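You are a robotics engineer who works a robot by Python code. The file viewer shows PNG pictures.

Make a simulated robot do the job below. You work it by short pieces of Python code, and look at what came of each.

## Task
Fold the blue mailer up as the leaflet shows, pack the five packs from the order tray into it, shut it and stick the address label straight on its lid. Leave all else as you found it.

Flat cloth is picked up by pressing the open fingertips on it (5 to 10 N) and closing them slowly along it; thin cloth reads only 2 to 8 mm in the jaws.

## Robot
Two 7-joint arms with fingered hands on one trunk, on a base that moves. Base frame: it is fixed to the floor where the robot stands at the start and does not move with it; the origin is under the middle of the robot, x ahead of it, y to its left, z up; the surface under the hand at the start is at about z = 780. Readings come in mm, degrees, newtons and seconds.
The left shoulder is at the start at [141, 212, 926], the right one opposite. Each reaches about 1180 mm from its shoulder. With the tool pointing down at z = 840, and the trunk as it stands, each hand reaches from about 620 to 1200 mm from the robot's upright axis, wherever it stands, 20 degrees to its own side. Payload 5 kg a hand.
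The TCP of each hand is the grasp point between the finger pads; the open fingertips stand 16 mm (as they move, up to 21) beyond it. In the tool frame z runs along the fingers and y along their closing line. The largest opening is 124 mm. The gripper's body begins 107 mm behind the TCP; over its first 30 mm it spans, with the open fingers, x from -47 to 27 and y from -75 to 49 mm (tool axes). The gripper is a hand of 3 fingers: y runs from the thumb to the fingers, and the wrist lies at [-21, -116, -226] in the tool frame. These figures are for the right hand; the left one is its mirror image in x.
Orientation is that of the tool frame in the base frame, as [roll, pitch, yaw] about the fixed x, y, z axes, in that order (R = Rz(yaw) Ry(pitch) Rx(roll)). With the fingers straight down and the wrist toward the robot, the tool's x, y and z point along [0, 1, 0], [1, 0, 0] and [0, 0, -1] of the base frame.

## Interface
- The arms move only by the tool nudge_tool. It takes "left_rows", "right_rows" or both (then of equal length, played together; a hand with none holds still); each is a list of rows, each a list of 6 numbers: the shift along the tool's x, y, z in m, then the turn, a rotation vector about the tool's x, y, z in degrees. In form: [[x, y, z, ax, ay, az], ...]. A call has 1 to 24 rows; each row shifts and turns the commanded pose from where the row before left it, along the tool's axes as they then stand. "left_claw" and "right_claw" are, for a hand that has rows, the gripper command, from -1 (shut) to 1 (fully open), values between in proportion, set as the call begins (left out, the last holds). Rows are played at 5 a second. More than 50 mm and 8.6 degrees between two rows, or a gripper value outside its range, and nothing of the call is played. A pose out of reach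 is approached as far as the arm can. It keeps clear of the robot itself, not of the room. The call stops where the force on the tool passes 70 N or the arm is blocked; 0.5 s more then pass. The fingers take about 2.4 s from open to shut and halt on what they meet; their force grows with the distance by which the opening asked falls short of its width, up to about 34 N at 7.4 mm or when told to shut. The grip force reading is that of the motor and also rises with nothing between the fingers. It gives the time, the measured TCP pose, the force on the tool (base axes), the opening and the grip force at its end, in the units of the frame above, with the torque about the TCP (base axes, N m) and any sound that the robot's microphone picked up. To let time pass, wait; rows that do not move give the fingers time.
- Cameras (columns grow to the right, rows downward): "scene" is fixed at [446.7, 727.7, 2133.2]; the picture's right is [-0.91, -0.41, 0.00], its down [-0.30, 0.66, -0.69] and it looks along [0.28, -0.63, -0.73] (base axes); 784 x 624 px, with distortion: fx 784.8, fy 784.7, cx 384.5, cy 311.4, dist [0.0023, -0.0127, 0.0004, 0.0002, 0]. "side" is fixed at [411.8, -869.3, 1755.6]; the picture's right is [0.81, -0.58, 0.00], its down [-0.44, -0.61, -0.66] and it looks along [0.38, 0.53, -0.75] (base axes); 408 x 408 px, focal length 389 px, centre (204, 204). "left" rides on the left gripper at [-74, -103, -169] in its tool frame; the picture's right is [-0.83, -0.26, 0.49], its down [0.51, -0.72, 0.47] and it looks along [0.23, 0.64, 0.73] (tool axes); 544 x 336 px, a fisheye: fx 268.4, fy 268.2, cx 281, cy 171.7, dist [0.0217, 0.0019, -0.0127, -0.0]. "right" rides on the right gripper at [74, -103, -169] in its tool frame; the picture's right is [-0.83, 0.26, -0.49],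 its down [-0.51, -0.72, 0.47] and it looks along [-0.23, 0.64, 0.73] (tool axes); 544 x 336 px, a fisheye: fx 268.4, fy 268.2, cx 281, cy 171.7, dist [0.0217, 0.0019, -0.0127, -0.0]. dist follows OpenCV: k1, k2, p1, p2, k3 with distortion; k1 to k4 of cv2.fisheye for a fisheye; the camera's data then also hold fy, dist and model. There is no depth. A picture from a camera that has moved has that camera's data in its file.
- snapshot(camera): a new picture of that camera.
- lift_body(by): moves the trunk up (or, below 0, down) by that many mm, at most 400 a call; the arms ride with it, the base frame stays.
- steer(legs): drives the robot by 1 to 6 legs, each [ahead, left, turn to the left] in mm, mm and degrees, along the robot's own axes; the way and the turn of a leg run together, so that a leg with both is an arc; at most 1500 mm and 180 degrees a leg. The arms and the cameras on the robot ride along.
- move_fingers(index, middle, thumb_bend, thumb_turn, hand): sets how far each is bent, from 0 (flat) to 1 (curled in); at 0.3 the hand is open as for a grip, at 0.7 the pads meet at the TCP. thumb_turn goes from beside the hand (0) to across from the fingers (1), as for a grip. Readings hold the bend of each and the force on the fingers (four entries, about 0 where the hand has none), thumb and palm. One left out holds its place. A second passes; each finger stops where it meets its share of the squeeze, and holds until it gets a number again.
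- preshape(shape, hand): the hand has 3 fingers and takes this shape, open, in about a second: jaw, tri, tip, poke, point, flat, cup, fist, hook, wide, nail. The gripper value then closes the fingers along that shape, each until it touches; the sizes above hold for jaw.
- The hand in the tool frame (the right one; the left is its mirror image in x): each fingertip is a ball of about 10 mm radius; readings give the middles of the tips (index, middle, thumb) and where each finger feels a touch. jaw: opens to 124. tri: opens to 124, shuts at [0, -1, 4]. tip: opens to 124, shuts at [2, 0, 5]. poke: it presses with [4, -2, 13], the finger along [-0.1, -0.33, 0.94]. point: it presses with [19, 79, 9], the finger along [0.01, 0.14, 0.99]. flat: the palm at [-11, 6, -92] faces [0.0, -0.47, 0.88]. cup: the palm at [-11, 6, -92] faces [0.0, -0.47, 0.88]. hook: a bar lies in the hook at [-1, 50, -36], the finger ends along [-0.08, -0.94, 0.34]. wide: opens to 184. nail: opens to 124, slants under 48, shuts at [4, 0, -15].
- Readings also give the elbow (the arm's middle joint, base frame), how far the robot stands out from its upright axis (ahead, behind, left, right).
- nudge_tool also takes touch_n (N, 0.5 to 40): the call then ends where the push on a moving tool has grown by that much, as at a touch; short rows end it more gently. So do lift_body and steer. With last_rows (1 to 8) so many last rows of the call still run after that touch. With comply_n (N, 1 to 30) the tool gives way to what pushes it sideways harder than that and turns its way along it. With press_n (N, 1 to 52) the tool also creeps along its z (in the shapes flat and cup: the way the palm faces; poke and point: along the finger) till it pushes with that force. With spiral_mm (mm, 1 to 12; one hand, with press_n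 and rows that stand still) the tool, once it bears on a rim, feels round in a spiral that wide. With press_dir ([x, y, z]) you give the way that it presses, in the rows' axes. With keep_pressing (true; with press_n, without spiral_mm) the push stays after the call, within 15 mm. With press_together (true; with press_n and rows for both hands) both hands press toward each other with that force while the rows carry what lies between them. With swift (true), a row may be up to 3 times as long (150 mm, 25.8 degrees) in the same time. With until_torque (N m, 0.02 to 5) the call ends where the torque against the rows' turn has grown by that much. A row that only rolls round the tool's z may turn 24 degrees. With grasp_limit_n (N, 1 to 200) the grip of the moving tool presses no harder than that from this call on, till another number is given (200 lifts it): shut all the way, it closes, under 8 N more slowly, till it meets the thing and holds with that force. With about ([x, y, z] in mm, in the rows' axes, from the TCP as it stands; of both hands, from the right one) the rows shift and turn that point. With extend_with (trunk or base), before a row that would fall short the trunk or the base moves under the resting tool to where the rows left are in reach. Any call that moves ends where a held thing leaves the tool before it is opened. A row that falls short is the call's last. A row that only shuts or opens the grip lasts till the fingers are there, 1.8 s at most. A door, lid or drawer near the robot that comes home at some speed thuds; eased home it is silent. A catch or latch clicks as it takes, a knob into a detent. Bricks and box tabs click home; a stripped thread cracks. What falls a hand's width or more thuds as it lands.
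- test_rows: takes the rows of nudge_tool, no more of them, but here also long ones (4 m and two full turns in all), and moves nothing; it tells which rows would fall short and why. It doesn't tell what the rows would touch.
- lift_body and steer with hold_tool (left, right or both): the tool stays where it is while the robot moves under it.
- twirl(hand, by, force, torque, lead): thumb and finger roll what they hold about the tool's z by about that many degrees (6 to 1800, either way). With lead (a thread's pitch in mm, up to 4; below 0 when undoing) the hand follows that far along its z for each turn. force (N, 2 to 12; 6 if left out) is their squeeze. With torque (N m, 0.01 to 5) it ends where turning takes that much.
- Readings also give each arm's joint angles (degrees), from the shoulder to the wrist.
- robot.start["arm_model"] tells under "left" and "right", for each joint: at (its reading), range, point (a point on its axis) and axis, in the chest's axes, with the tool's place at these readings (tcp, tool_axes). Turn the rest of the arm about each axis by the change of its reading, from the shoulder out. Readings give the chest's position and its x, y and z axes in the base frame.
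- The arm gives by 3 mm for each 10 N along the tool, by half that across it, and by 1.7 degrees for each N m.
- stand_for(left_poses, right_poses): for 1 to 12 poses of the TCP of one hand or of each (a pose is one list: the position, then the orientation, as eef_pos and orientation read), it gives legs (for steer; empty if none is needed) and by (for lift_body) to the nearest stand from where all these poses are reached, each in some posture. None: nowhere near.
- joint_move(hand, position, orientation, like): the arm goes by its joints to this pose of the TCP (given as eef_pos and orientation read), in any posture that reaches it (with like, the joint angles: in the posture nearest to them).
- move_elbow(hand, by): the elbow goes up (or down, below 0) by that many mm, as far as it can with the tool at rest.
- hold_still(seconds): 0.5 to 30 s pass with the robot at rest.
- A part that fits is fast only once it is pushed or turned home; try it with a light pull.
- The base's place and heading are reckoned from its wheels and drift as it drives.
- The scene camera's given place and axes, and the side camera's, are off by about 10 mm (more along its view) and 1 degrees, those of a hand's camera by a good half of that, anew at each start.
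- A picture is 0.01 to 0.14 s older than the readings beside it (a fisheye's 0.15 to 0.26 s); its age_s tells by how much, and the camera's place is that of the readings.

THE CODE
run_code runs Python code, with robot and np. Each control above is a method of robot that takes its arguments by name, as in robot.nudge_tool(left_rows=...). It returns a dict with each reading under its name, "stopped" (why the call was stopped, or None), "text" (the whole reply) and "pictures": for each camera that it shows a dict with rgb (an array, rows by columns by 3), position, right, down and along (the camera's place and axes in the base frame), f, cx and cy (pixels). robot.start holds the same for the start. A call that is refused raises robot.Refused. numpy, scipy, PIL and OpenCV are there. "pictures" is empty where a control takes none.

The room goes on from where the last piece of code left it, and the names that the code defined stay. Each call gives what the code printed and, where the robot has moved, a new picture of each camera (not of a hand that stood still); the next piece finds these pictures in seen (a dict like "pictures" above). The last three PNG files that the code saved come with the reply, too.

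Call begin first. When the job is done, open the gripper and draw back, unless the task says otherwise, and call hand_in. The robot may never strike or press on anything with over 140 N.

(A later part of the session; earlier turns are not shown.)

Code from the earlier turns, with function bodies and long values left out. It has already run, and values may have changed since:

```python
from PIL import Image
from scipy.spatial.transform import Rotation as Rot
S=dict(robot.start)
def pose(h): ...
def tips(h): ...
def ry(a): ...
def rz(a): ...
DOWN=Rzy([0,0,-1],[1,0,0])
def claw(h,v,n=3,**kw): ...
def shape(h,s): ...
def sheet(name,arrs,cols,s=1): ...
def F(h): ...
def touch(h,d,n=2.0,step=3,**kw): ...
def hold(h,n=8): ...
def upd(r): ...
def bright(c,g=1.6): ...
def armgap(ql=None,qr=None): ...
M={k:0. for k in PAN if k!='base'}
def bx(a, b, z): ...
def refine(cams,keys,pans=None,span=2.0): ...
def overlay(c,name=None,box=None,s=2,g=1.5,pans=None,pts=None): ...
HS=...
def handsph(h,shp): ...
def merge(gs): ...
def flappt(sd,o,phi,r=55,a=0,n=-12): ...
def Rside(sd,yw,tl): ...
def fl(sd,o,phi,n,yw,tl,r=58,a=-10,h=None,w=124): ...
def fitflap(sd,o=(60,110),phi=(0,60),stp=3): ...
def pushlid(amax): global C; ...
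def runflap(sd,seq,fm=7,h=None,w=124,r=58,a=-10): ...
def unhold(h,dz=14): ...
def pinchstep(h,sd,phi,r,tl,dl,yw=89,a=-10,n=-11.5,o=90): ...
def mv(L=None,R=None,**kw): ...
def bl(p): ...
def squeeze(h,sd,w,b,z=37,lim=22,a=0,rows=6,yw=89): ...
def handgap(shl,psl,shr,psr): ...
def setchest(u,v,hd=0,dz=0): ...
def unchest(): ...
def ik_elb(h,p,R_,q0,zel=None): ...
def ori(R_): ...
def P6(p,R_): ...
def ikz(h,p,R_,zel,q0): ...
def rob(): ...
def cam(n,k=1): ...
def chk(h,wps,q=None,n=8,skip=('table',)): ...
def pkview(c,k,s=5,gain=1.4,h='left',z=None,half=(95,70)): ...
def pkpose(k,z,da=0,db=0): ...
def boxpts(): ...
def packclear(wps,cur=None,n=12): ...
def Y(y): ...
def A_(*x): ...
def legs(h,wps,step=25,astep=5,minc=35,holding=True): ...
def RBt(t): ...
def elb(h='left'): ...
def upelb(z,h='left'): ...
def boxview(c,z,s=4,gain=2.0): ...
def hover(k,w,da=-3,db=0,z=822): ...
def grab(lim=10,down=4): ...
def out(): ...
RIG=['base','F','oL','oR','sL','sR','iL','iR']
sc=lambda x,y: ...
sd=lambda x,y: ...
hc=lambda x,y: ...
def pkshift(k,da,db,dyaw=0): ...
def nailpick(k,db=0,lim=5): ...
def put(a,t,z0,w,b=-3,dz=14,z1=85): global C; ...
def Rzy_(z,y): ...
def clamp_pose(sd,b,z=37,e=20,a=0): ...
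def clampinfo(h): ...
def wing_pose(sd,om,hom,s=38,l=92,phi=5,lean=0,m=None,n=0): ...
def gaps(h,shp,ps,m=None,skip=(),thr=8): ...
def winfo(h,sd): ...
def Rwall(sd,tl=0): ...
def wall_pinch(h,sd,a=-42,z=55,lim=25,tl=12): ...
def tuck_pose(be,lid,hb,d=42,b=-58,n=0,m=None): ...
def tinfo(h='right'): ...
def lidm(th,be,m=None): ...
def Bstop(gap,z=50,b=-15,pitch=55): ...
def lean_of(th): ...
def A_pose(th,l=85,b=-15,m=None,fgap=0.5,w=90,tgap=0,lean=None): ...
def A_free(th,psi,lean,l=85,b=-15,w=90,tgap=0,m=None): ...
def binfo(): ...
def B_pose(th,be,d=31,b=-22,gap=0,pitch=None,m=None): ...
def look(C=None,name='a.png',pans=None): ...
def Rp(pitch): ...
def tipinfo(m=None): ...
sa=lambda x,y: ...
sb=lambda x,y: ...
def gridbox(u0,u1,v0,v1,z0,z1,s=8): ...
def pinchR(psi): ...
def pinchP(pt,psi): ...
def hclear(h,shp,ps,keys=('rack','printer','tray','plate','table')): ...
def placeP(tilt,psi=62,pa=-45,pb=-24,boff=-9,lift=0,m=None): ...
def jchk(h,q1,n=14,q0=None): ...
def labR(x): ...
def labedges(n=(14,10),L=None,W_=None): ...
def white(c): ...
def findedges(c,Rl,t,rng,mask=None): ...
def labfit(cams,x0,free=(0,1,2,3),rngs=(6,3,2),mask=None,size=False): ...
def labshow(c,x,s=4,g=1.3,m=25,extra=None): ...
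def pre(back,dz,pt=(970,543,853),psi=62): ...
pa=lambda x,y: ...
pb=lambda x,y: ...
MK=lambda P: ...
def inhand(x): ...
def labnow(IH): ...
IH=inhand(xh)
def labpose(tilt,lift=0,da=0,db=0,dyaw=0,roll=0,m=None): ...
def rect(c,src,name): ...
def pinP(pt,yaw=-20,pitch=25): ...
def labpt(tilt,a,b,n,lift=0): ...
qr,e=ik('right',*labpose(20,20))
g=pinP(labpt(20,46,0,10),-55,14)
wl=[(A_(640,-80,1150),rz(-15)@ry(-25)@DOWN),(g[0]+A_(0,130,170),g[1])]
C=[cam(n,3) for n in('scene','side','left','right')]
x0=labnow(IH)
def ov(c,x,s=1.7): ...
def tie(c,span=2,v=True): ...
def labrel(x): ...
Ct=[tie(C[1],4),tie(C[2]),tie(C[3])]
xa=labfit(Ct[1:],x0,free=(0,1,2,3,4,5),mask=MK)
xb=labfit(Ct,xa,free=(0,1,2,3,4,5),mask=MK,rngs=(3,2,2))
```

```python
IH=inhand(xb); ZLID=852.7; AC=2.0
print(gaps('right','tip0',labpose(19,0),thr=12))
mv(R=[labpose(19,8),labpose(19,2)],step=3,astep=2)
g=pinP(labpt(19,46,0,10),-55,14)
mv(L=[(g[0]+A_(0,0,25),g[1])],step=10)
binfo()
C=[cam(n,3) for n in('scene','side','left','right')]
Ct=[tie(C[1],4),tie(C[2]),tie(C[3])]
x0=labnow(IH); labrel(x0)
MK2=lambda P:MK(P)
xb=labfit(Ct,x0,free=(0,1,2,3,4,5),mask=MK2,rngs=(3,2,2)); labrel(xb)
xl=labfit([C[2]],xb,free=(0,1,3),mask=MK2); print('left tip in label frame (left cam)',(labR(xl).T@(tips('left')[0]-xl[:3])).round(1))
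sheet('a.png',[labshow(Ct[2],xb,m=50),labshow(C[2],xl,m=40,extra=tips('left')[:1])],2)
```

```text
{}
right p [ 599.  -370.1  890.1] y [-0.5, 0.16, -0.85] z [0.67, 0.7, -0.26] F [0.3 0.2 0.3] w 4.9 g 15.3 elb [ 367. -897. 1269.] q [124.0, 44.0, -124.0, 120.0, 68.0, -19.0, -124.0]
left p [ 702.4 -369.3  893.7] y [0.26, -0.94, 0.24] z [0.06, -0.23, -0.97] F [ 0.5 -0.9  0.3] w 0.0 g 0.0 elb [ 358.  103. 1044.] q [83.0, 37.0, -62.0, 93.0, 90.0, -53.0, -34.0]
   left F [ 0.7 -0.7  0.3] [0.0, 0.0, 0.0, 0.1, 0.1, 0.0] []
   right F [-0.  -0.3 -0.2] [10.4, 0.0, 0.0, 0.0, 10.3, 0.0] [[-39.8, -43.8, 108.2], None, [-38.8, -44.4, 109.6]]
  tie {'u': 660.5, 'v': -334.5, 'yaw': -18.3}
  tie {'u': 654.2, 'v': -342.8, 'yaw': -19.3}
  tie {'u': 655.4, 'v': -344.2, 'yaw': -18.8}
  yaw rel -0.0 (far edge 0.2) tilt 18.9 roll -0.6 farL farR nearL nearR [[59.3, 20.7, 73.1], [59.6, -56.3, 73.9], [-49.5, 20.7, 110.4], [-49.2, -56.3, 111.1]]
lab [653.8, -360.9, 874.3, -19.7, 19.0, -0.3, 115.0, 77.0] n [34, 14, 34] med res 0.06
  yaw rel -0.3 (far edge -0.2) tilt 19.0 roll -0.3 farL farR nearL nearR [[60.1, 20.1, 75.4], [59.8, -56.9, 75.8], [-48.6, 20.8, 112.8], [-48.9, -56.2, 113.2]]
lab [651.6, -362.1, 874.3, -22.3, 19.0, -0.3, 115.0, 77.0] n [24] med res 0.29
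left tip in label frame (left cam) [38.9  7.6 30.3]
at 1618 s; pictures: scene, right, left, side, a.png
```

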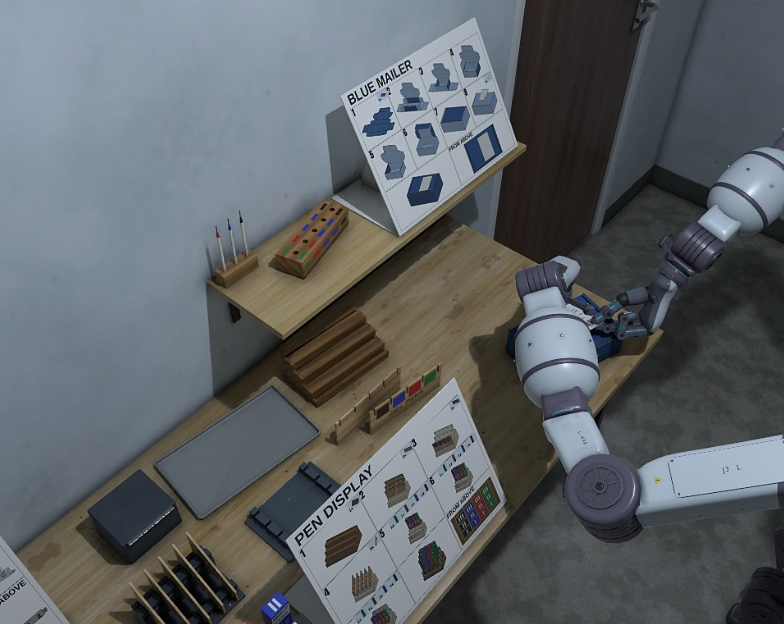

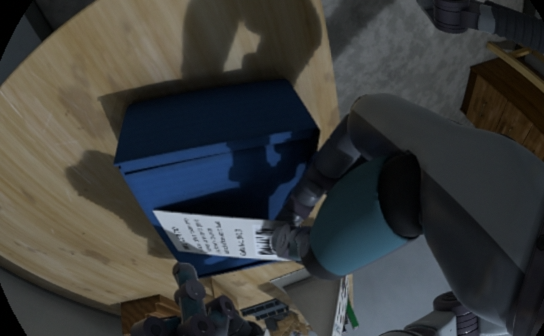

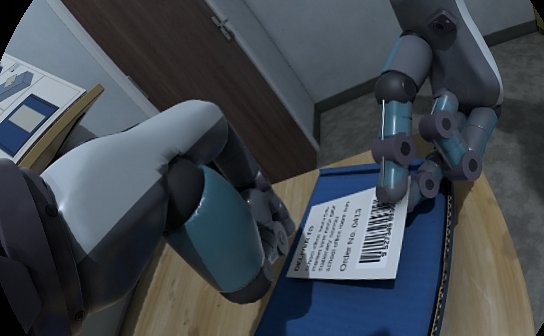

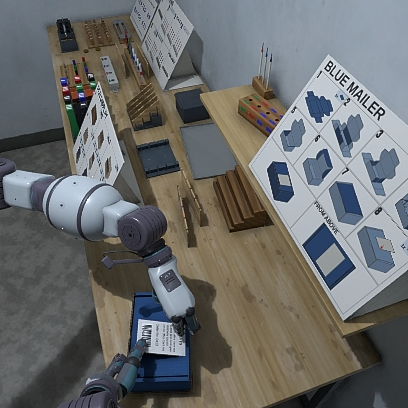

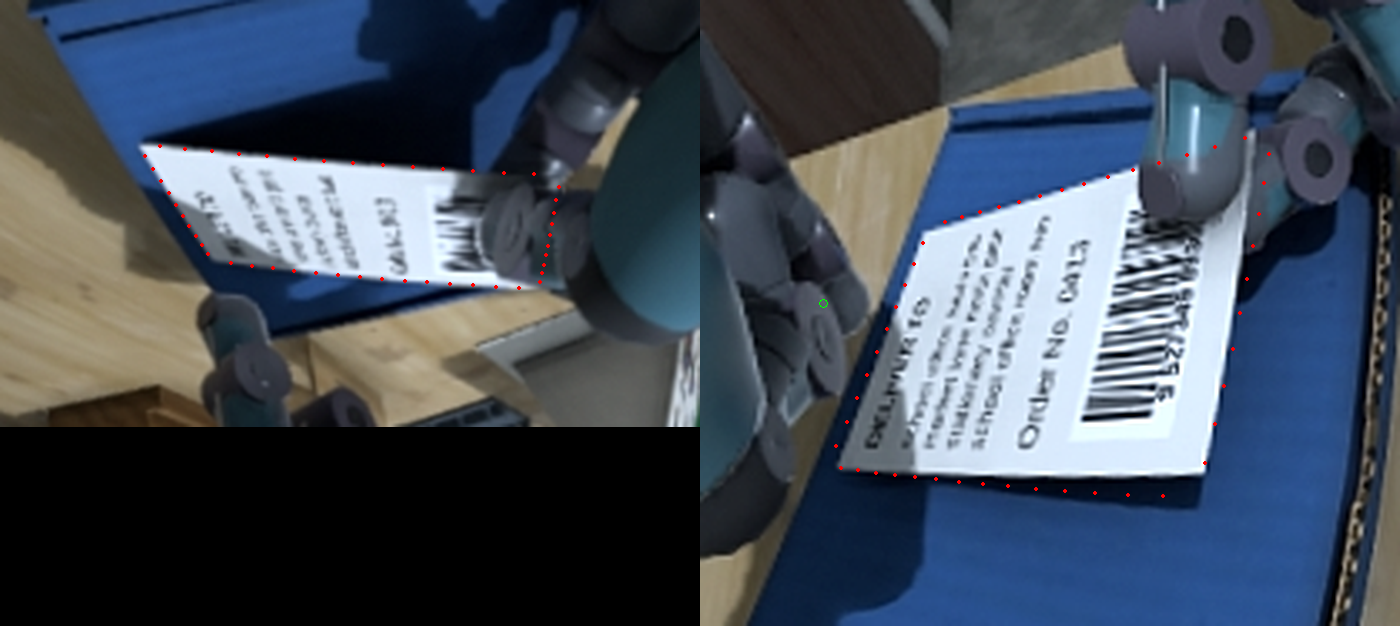

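```python
xl=labfit([Ct[1]],xb+[0,0,-2,0,0,0],free=(0,1,2,3,4,5),mask=MK,rngs=(9,6,3,2)); labrel(xl)
xj=labfit(Ct,xl,free=(0,1,2,3,4,5),mask=MK,rngs=(4,3,2)); labrel(xj)
print('left tip in label frame',(labR(xl).T@(tips('left')[0]-xl[:3])).round(1))
sheet('a.png',[labshow(Ct[1],xl,m=40,extra=tips('left')[:1]),overlay(Ct[1],box=(230,130,480,336),s=3.2,pans=RIG+['lid'])],2)
```

```text
lab [654.4, -366.7, 867.2, -19.6, 18.4, -0.9, 115.0, 77.0] n [38] med res 0.01
  yaw rel -0.2 (far edge 0.1) tilt 18.4 roll -0.9 farL farR nearL nearR [[62.6, 15.0, 68.4], [62.8, -61.9, 69.6], [-46.6, 15.3, 104.8], [-46.4, -61.7, 106.0]]
lab [653.9, -365.7, 868.8, -19.6, 18.6, -0.2, 115.0, 77.0] n [13, 38, 18] med res 0.23
  yaw rel -0.2 (far edge -0.1) tilt 18.6 roll -0.2 farL farR nearL nearR [[61.9, 15.7, 70.4], [61.7, -61.3, 70.6], [-47.1, 16.1, 107.0], [-47.3, -60.9, 107.2]]
left tip in label frame [33.3  8.3 35.5]
at 1618 s; pictures: a.png
```

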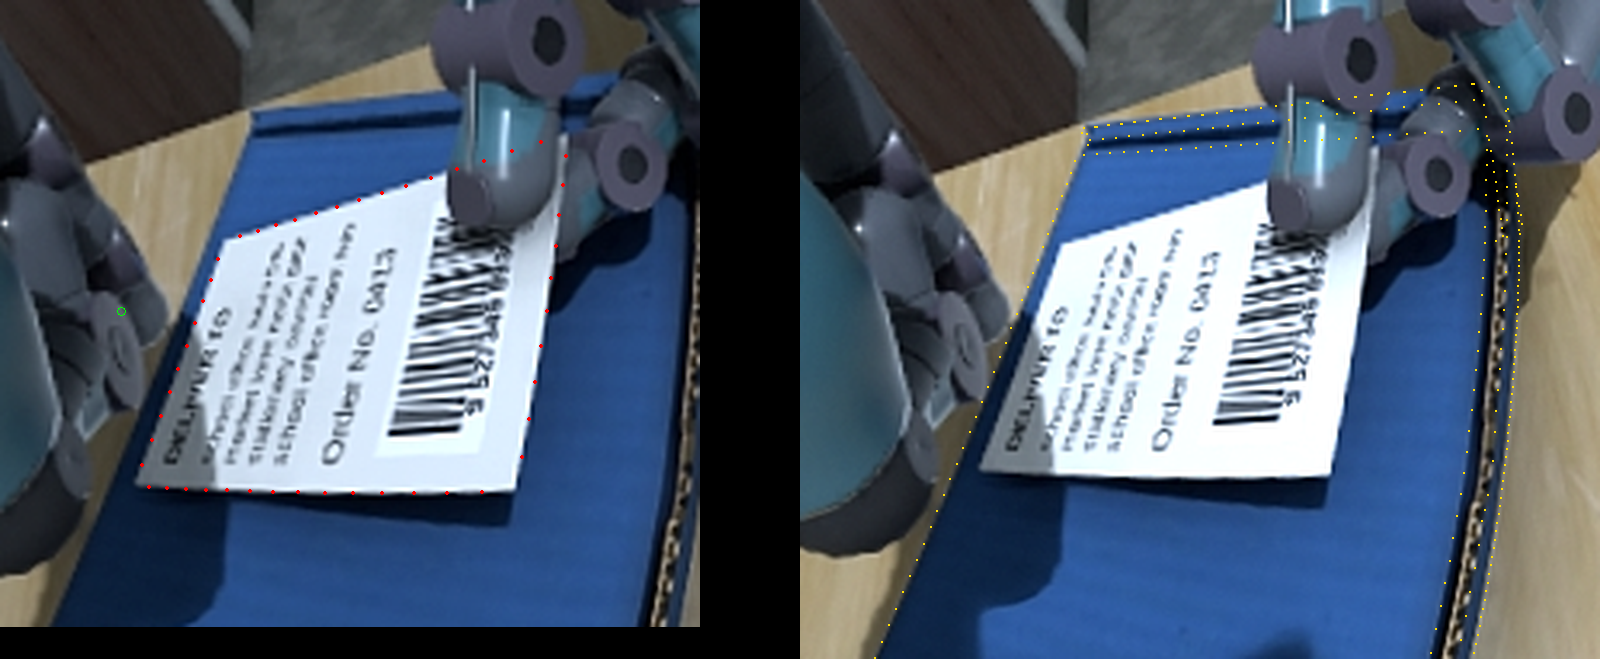

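```python
print(bl(tips('left')[0]))
r=touch('left',(0,0,-30),n=1.5,step=1.5); print(r['stopped'])
print(bl(tips('left')[0])); binfo()
C=[cam(n,2) for n in('scene','side','left','right')]
sheet('a.png',[np.array(Image.fromarray(bright(C[2],1.5)).crop((230,110,480,320)).resize((875,735),Image.LANCZOS)),np.array(Image.fromarray(bright(C[3],1.6)).crop((100,110,350,320)).resize((875,735),Image.LANCZOS))],2)
```

```text
[ 50.9 -14.5 110.2]
  >> ["stopped in row 18 (left hand): the force on the tool changed by as much as was asked; the commanded pose now lies on the row's line, as far along as the tool got"]
stopped in row 18 (left hand): the force on the tool changed by as much as was asked; the commanded pose now lies on the row's line, as far along as the tool got
[ 49.6 -14.6  87. ]
   left F [-0.  -0.6  0.3] [0.9, 0.0, 0.1, 0.1, 0.0, 0.0] [[46.0, -14.1, 78.5], None, None]
   right F [ 0.4  0.9 -0.4] [10.6, 0.0, 0.0, 0.0, 10.4, 0.0] [[-39.5, -43.1, 108.5], None, [-39.6, -43.8, 109.4]]
at 1622 s; pictures: scene, left, side, a.png
```

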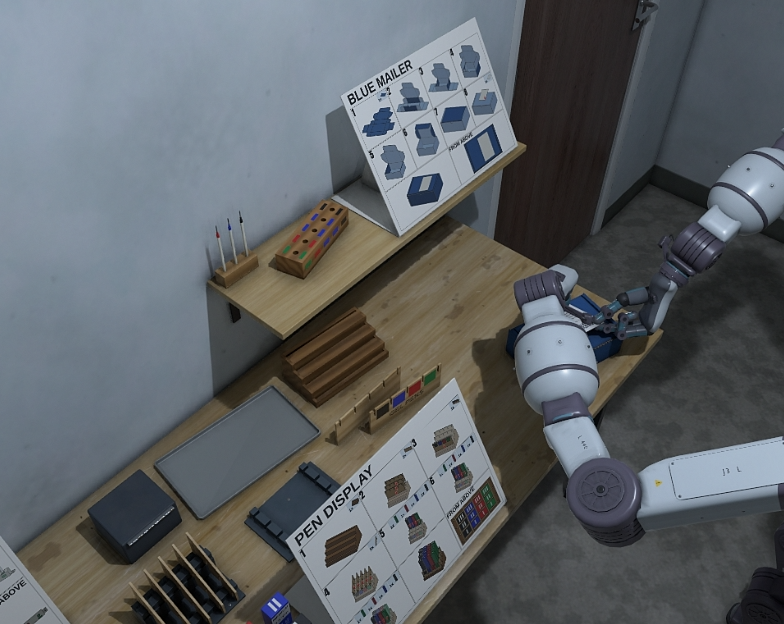

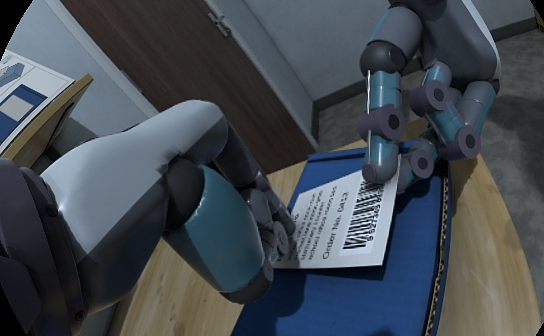

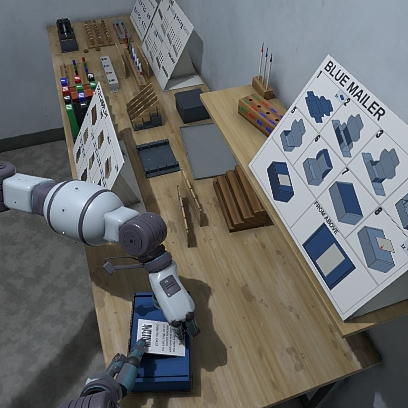

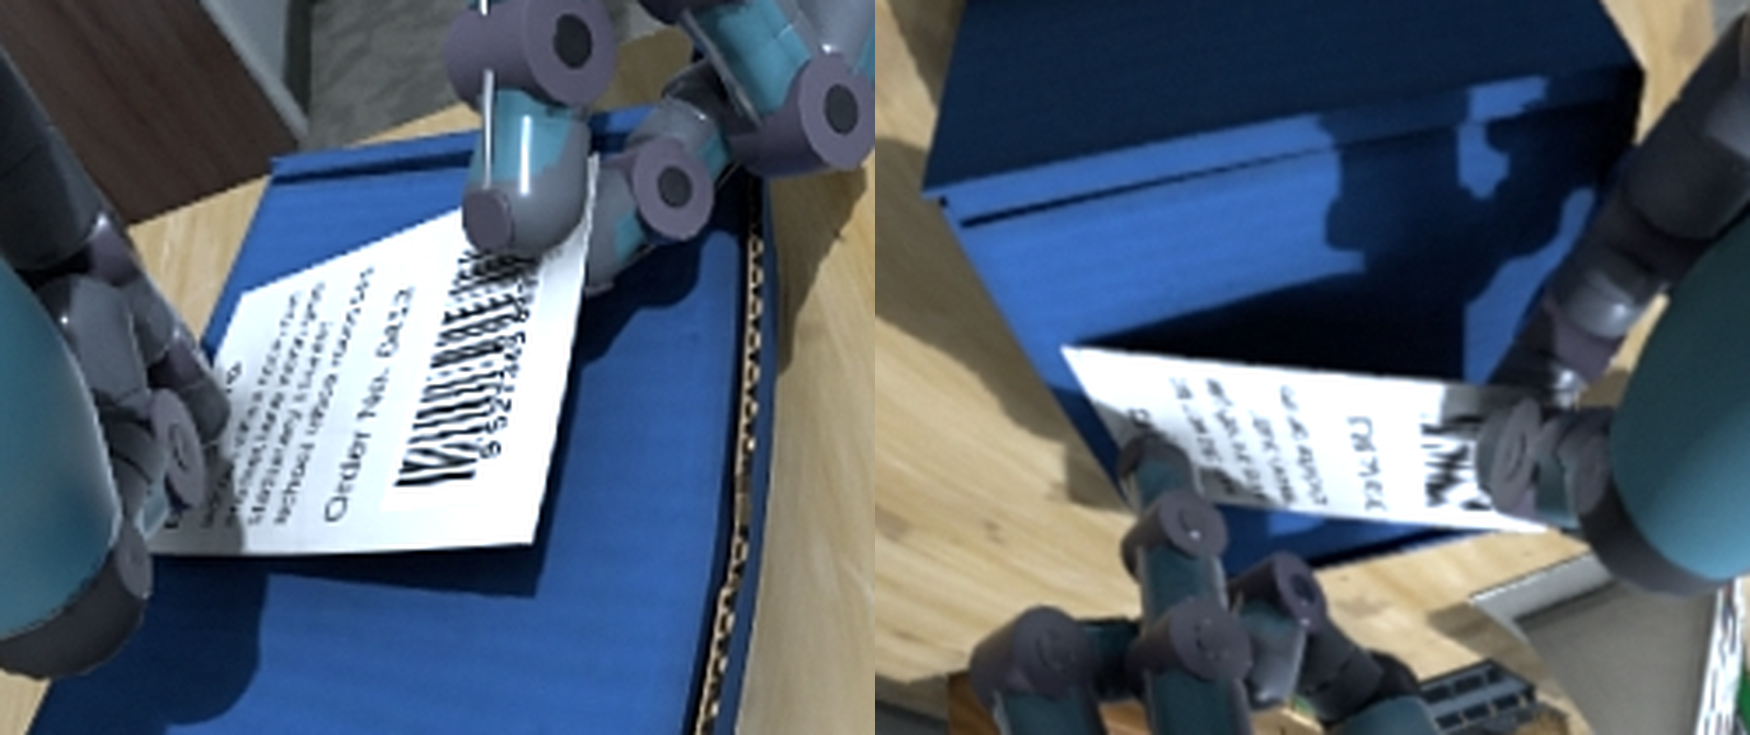

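```python
hold('left',3); binfo(); print(bl(tips('left')[0]),S.get('left_still pressing with'))
mv(R=[labpose(17,1.5)],step=2,astep=1); binfo()
print(S['right_bend'],S['right_fingertips'])
r=upd(robot.move_fingers(hand='right',thumb_bend=0.55)); print(r['stopped'],S['right_bend'],S['right_fingertips']); binfo()
def two(name='a.png'):
    C=[cam(n,2) for n in('scene','side','left','right')]
    sheet(name,[np.array(Image.fromarray(bright(C[2],1.5)).crop((230,110,480,320)).resize((875,735),Image.LANCZOS)),np.array(Image.fromarray(bright(C[3],1.6)).crop((100,110,350,320)).resize((875,735),Image.LANCZOS))],2); return C
C=two()
```

```text
left F [0.5 1.1 2.3] [2.2, 0.0, 0.0, 0.1, 0.0, 0.0] [[51.9, -22.3, 77.3], None, None]
   right F [ 0.2  0.6 -0.4] [10.7, 0.0, 0.1, 0.0, 10.4, 0.1] [[-40.2, -43.7, 108.6], None, [-39.3, -44.1, 109.6]]
[ 50.9 -15.8  86.4] 3
right p [ 600.8 -368.4  886.9] y [-0.47, 0.16, -0.87] z [0.68, 0.69, -0.24] F [-2.2  0.3  0.5] w 4.9 g 15.0 elb [ 365. -904. 1250.] q [120.0, 45.0, -121.0, 120.0, 60.0, -21.0, -120.0]
   left F [ 2.8 -0.3  3.7] [3.5, 0.0, 0.1, 0.1, 0.1, 0.1] [[49.6, -19.8, 76.9], None, None]
   right F [-2.1 -0.4  0.5] [11.0, 0.1, 0.1, 0.0, 10.6, 0.0] [[-37.7, -41.1, 105.4], None, [-38.6, -41.0, 106.0]]
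[0.71, 1.0, 0.69, 1.0] [[3.7, 6.1, 3.8], [-12.5, -2.4, -71.5], [1.9, -8.5, 2.0]]
None [0.71, 1.0, 0.6, 1.0] [[4.8, 6.4, 3.3], [-12.5, -2.4, -71.5], [-1.7, -29.9, 3.3]]
   left F [ 1.6 -0.3  1.8] [2.5, 0.0, 0.0, 0.1, 0.0, 0.0] [[48.3, -15.9, 78.6], None, None]
   right F [-0.3  1.4  0.2] [0.3, 0.0, 0.0, 0.0, 0.0, 0.0] [[-37.6, -41.7, 107.8], None, None]
at 1626 s; pictures: scene, right, side, a.png
```

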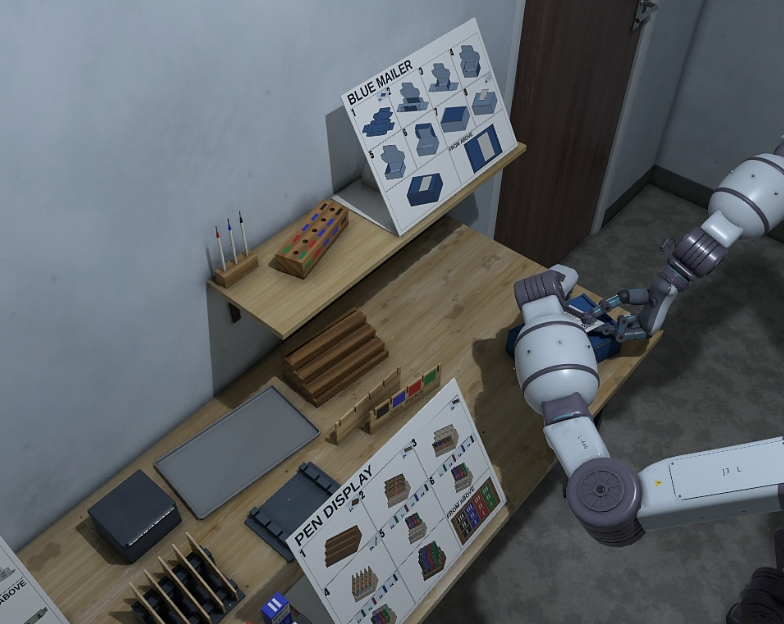

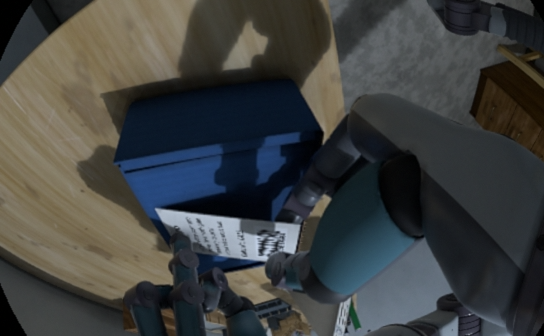

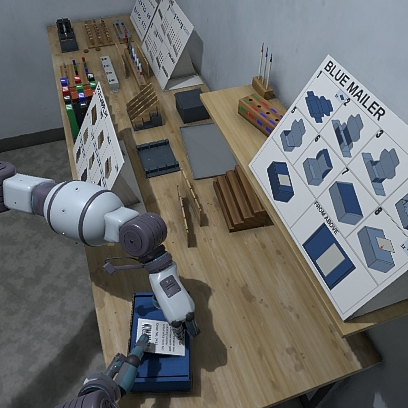

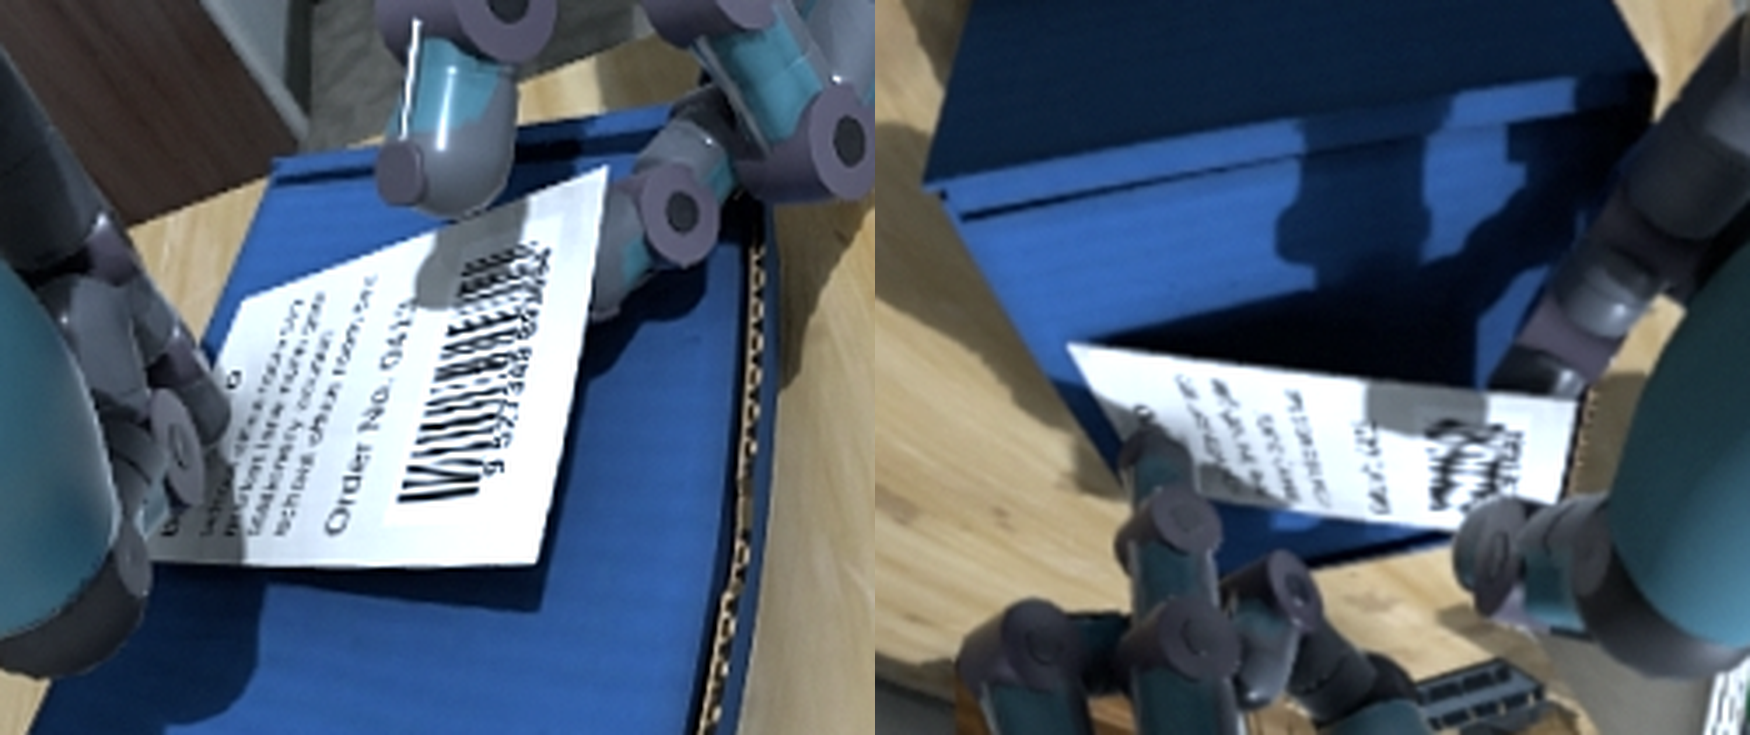

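```python
Ct=[tie(C[2]),tie(C[3])]
MK3=lambda P:~((P[:,0]>25)&(P[:,1]>-20))
xl=labfit(Ct[:1],xl+[0,0,-1.5,0,-1.5,0],free=(0,1,2,3,4,5),mask=MK3,rngs=(8,5,3,2)); labrel(xl)
HS['tipT']=HS['tip0'][:6]+[[6,-46,-60],[2,-41,-18],[-1.7,-30,3.3]]
p,R_=pose('right'); t0=tips('right')[0]; print(bl(t0)); Rb=rz(M['yaw']); ti=R_.T@(t0-p)
def idx(da,dz,pit):
    ax=np.cross([0,0,1.],R_[:,2]); ax/=np.linalg.norm(ax); Rn=Rot.from_rotvec(ax*np.radians(pit)).as_matrix()@R_
    return (t0+Rb@A_(da,0,dz)-Rn@ti,Rn)
wps=[idx(0,-3,5),idx(-1,-7,10),idx(-3,-9,12),idx(-14,-9,12),idx(-30,-7,12),idx(-55,0,12)]
for w in wps: print(gaps('right','tipT',w,thr=8),handgap('poke',pose('left'),'tipT',w))
chk('right',wps)
```

```text
tie {'u': 654.7, 'v': -340.8, 'yaw': -19.2}
  tie {'u': 655.4, 'v': -343.2, 'yaw': -19.3}
lab [654.5, -364.3, 866.9, -20.1, 18.5, -0.1, 115.0, 77.0] n [34] med res 0.02
  yaw rel -0.7 (far edge -0.7) tilt 18.5 roll -0.1 farL farR nearL nearR [[62.4, 16.8, 68.6], [61.5, -60.2, 68.7], [-46.6, 18.1, 105.1], [-47.6, -58.9, 105.2]]
[-39.8 -41.9  99.4]
{} (48, 't2', 't2')
{} (46, 't2', 't2')
{} (47, 't2', 't2')
{} (56, 't1', 't2')
{('i3', 'F'): 8} (69, 't1', 't2')
{} (86, 't0', 't2')
[602.0, -368.0, 885.0] q [124, 42, -124, 119, 69, -23, -124] elb [378.0, -885.0, 1278.0] e0 {}
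[601.0, -367.0, 881.0] q [127, 40, -126, 118, 78, -25, -128] elb [390.0, -867.0, 1298.0] e0 {}
[599.0, -366.0, 879.0] q [128, 39, -126, 118, 81, -26, -129] elb [394.0, -861.0, 1303.0] e0 {}
[589.0, -362.0, 879.0] q [128, 39, -126, 119, 78, -27, -126] elb [394.0, -861.0, 1302.0] e0 {}
[574.0, -357.0, 881.0] q [127, 39, -126, 121, 74, -28, -122] elb [393.0, -862.0, 1300.0] e0 {}
[550.0, -349.0, 888.0] q [127, 39, -125, 124, 69, -30, -116] elb [392.0, -865.0, 1297.0] e0 {}
at 1626 s; pictures: none, as the robot has not moved
```

```python
wps=[idx(0,-3,5),idx(-1,-7,10),idx(-2,-11,13),idx(-3,-13,15)]
for w in wps: print(gaps('right','tipT',w,thr=8))
mv(R=wps,step=1.5,astep=1.5); binfo(); print(bl(tips('left')[0]),bl(tips('right')[0]))
mv(R=[idx(-14,-13,15),idx(-26,-12,15)],step=1.5); binfo()
mv(R=[idx(-55,0,15)],step=6); binfo(); print(bl(tips('left')[0]))
C=two()
```

```text
{}
{}
{}
{('i3', 'lid'): 6}
right p [ 598.9 -366.   875.9] y [-0.62, 0.01, -0.78] z [0.61, 0.63, -0.48] F [ 0.2  0.6 -0.4] w 23.0 g 0.0 elb [ 393. -862. 1291.] q [126.0, 39.0, -123.0, 116.0, 85.0, -31.0, -132.0]
   left F [ 0.7 -0.1  1.3] [2.4, 0.1, 0.0, 0.0, 0.1, 0.0] [[50.8, -20.8, 76.1], None, None]
   right F [ 0.   0.6 -0.4] [0.2, 0.0, 0.1, 0.1, 0.0, 0.0] []
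[ 50.6 -13.   85.4] [-43.5 -42.5  87.4]
right p [ 578.  -358.6  874.6] y [-0.62, -0.0, -0.78] z [0.61, 0.62, -0.49] F [1.2 0.6 0.3] w 25.3 g 0.1 elb [ 399. -856. 1292.] q [126.0, 38.0, -123.0, 119.0, 80.0, -32.0, -126.0]
   left F [ 0.5 -0.3  2.7] [2.9, 0.0, 0.0, 0.1, 0.0, 0.0] [[50.4, -22.3, 74.9], None, None]
   right F [0.9 0.9 0.3] [0.0, 0.1, 0.0, 0.0, 0.0, 0.1] []
right p [ 550.3 -347.2  887.7] y [-0.62, 0.0, -0.79] z [0.61, 0.63, -0.48] F [-0.3  0.1  0.3] w 25.8 g 0.1 elb [ 395. -858. 1297.] q [126.0, 39.0, -123.0, 124.0, 74.0, -33.0, -119.0]
   left F [ 0.3 -0.3  3.7] [2.7, 0.0, 0.1, 0.0, 0.1, 0.0] [[50.6, -22.8, 75.0], None, None]
   right F [-0.4 -0.   0.3] [0.1, 0.0, 0.0, 0.0, 0.0, 0.0] []
[ 50.1 -14.6  83.8]
at 1634 s; pictures: scene, right, left, side, a.png
```

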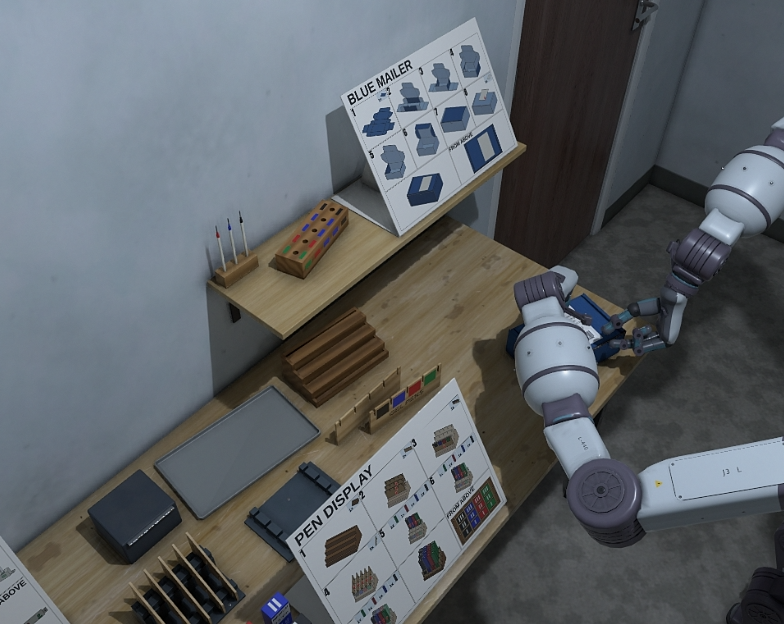

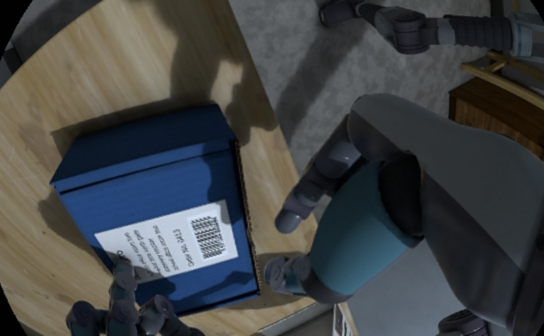

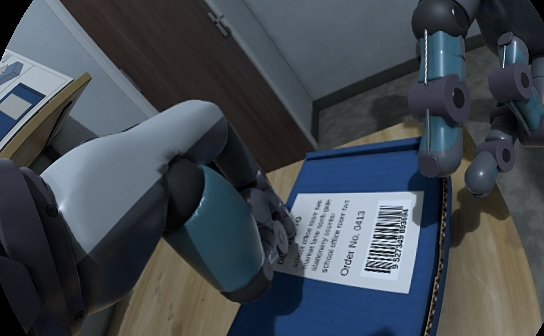

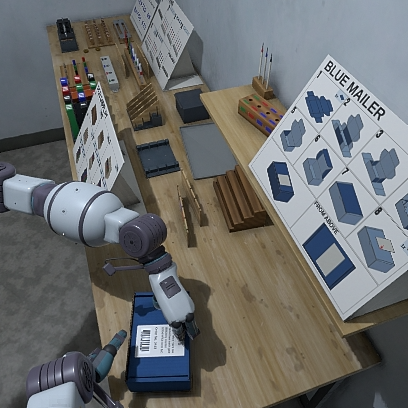

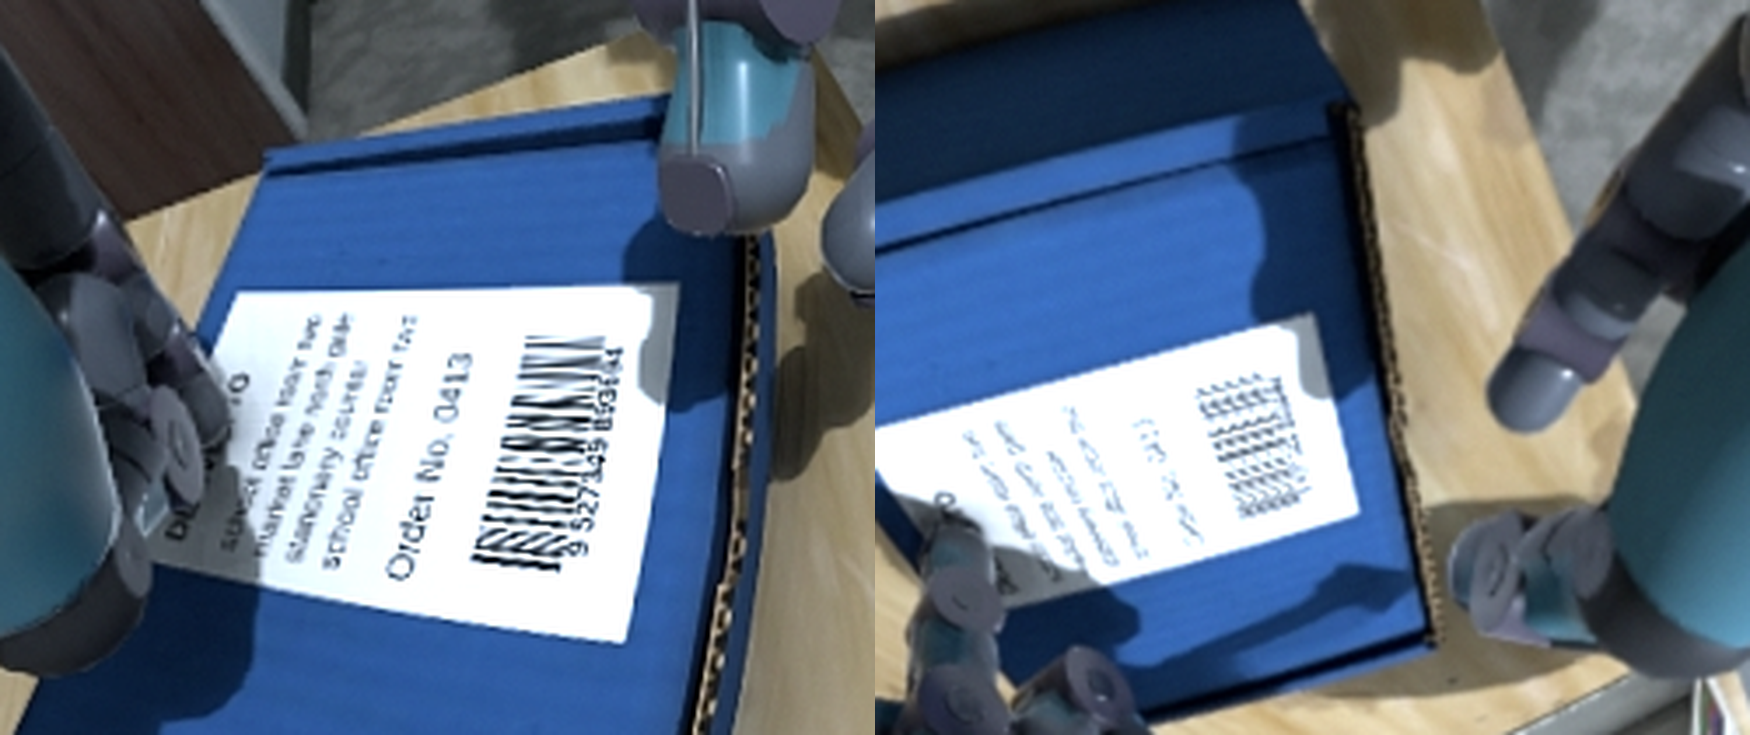

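```python
Ct=[tie(C[1],4),tie(C[2]),tie(C[3])]
x0=np.r_[bx(3,-18,72.5),M['yaw'],-0.7,0]
for c in Ct: labrel(labfit([c],x0,free=(0,1,3),mask=MK3,rngs=(6,4,2),size=False))
xf=labfit(Ct,x0,free=(0,1,3),mask=MK3,rngs=(6,4,2),size=True); labrel(xf)
sheet('a.png',[boxview(Ct[1],72.5,s=4,gain=1.3),boxview(Ct[2],72.5,s=4,gain=1.3)],2)
```

```text
tie {'u': 660.2, 'v': -334.3, 'yaw': -18.4}
  tie {'u': 653.8, 'v': -340.7, 'yaw': -19.3}
  tie {'u': 653.3, 'v': -341.1, 'yaw': -18.9}
lab [650.8, -358.5, 852.5, -19.5, -0.7, 0.0, 115.0, 77.0] n [35] med res 0.04
  yaw rel -0.1 (far edge -0.1) tilt -0.7 roll 0.0 farL farR nearL nearR [[59.5, 21.7, 73.2], [59.4, -55.3, 73.2], [-55.5, 21.8, 71.8], [-55.6, -55.2, 71.8]]
lab [649.4, -360.8, 852.5, -20.1, -0.7, 0.0, 115.0, 77.0] n [24] med res 0.06
  yaw rel -0.7 (far edge -0.7) tilt -0.7 roll 0.0 farL farR nearL nearR [[59.4, 18.4, 73.2], [58.5, -58.6, 73.2], [-55.5, 19.8, 71.8], [-56.5, -57.2, 71.8]]
lab [651.3, -358.3, 852.5, -19.9, -0.7, 0.0, 115.0, 77.0] n [36] med res 0.01
  yaw rel -0.5 (far edge -0.5) tilt -0.7 roll 0.0 farL farR nearL nearR [[60.2, 21.6, 73.2], [59.5, -55.4, 73.2], [-54.8, 22.6, 71.8], [-55.5, -54.4, 71.8]]
lab [650.5, -358.2, 852.5, -19.8, -0.7, 0.0, 114.7, 76.9] n [36, 22, 36] med res 0.18
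  yaw rel -0.4 (far edge -0.4) tilt -0.7 roll 0.0 farL farR nearL nearR [[59.3, 21.5, 73.2], [58.8, -55.5, 73.2], [-55.7, 22.3, 71.8], [-56.2, -54.7, 71.8]]
at 1634 s; pictures: a.png
```

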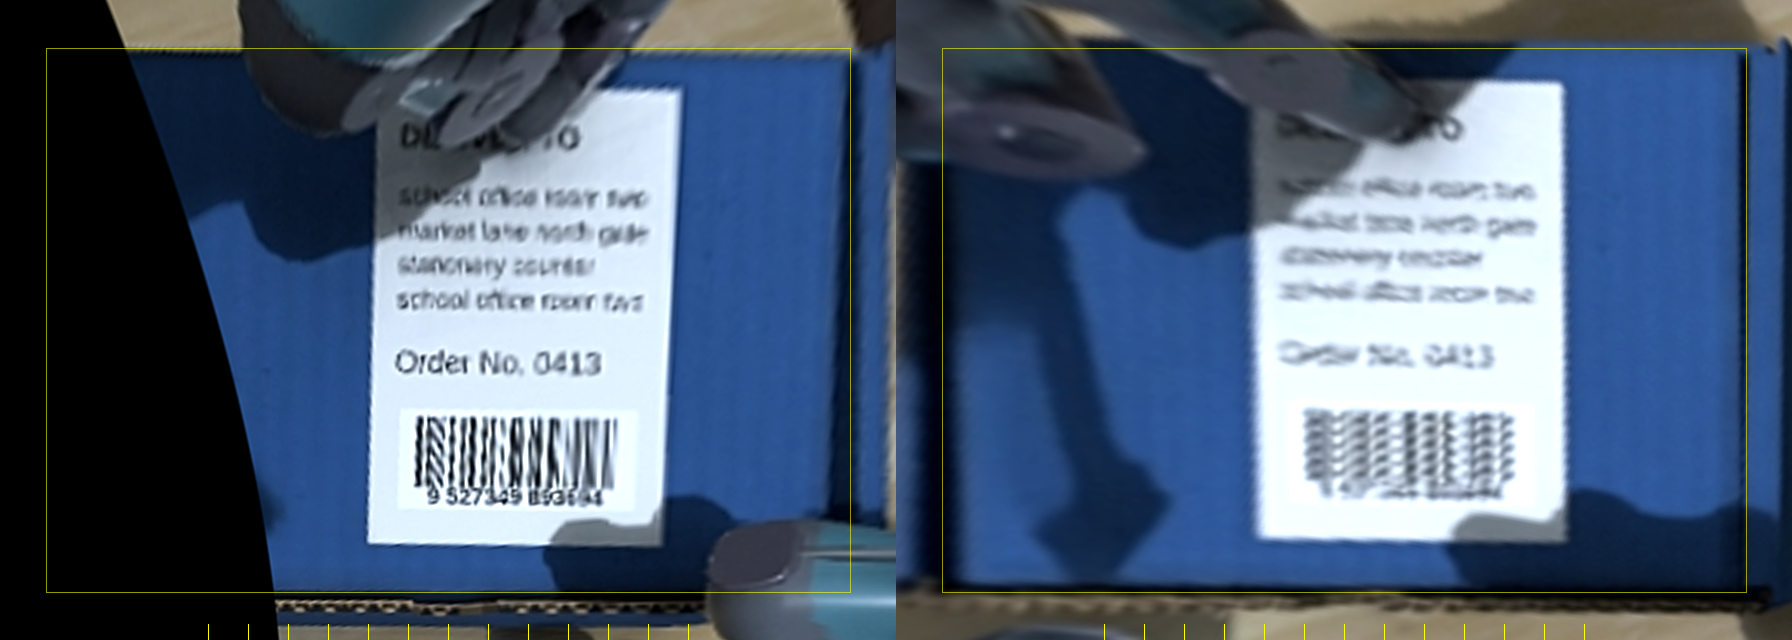

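```python
p,R_=pose('right'); mv(R=[(p+Rb@A_(-25,-25,15),R_),(p+Rb@A_(-30,-90,70),R_)],step=15)
r=hold('left',7); r=upd(robot.hold_still(seconds=1.5)); binfo(); print([l for l in r['text'].split('\n') if 'sound' in l or 'heard' in l])
p,R_=pose('left'); mv(L=[p+A_(0,0,10),p+A_(0,0,70)],step=8)
shape('left','jaw'); claw('left',-1,12,grasp_limit_n=200); print(S['left_fingertips'])
RP=rz(M['yaw']-35)@DOWN
LC=bl(xf[:3]); print(LC)
def dab(a,b,n=12,t=1.5):
    g=bx(LC[0]+a,LC[1]+b,72.5+15); ti=np.array(S['left_fingertips'][0]); o=RP@A_(ti[0],ti[1],0)
    mv(L=[(g-o+A_(0,0,12),RP)],step=15,quiet=True)
    r=mv(L=[(g-o-A_(0,0,8),RP)],step=2,touch_n=3,quiet=True)
    hold('left',n); r=upd(robot.hold_still(seconds=t)); print((a,b),'F',F('left'),'tip',bl(tips('left')[0]),[l for l in r['text'].split('\n') if 'sound' in l or 'heard' in l])
    p,R_=pose('left'); mv(L=[(p+A_(0,0,15),RP)],step=5,quiet=True)
chk('left',[(bx(0,-17,100),RP)])
mv(L=[(bx(0,-17,130),RP)],step=15,astep=5)
dab(0,0,14,2.5)
C=two()
```

```text
right p [ 492.9 -422.8  958.9] y [-0.62, 0.0, -0.79] z [0.61, 0.63, -0.48] F [-0.1 -0.6  0. ] w 25.8 g 0.1 elb [ 311. -947. 1330.] q [135.0, 52.0, -124.0, 136.0, 81.0, -37.0, -126.0]
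   left F [-3.6  1.   7.6] [7.8, 0.0, 0.0, 0.0, 0.0, 0.0] [[42.7, -11.0, 73.9], None, None]
   right F [ 0.  -0.2  0.5] [0.1, 0.1, 0.1, 0.0, 0.0, 0.0] []
[]
left p [ 700.9 -368.9  932.6] y [0.26, -0.94, 0.24] z [0.07, -0.23, -0.97] F [-0.1 -0.1 -0.8] w 0.0 g 0.0 elb [ 367.  109. 1054.] q [85.0, 38.0, -60.0, 95.0, 90.0, -55.0, -31.0]
[[-7.4, 4.8, 5.4], [14.1, 0.4, 2.8], [1.7, -5.4, 2.2]]
[  1.6 -16.6  72.5]
[649.0, -358.0, 880.0] q [86, 40, -68, 106, 63, -61, 8] elb [359.0, 118.0, 1059.0] e0 {}
left p [ 648.4 -358.5  908.7] y [0.59, -0.81, 0.01] z [0.0, -0.0, -1.0] F [0.6 1.  0.5] w 0.1 g 33.6 elb [ 367.  122. 1073.] q [88.0, 40.0, -68.0, 108.0, 65.0, -62.0, 9.0]
  >> ["stopped in row 10 (left hand): the force on the tool changed by as much as was asked; the commanded pose now lies on the row's line, as far along as the tool got"]
(0, 0) F [-0.2  2.1 14.3] tip [  1.4 -18.2  82.9] []
at 1659 s; pictures: scene, right, left, side, a.png
```

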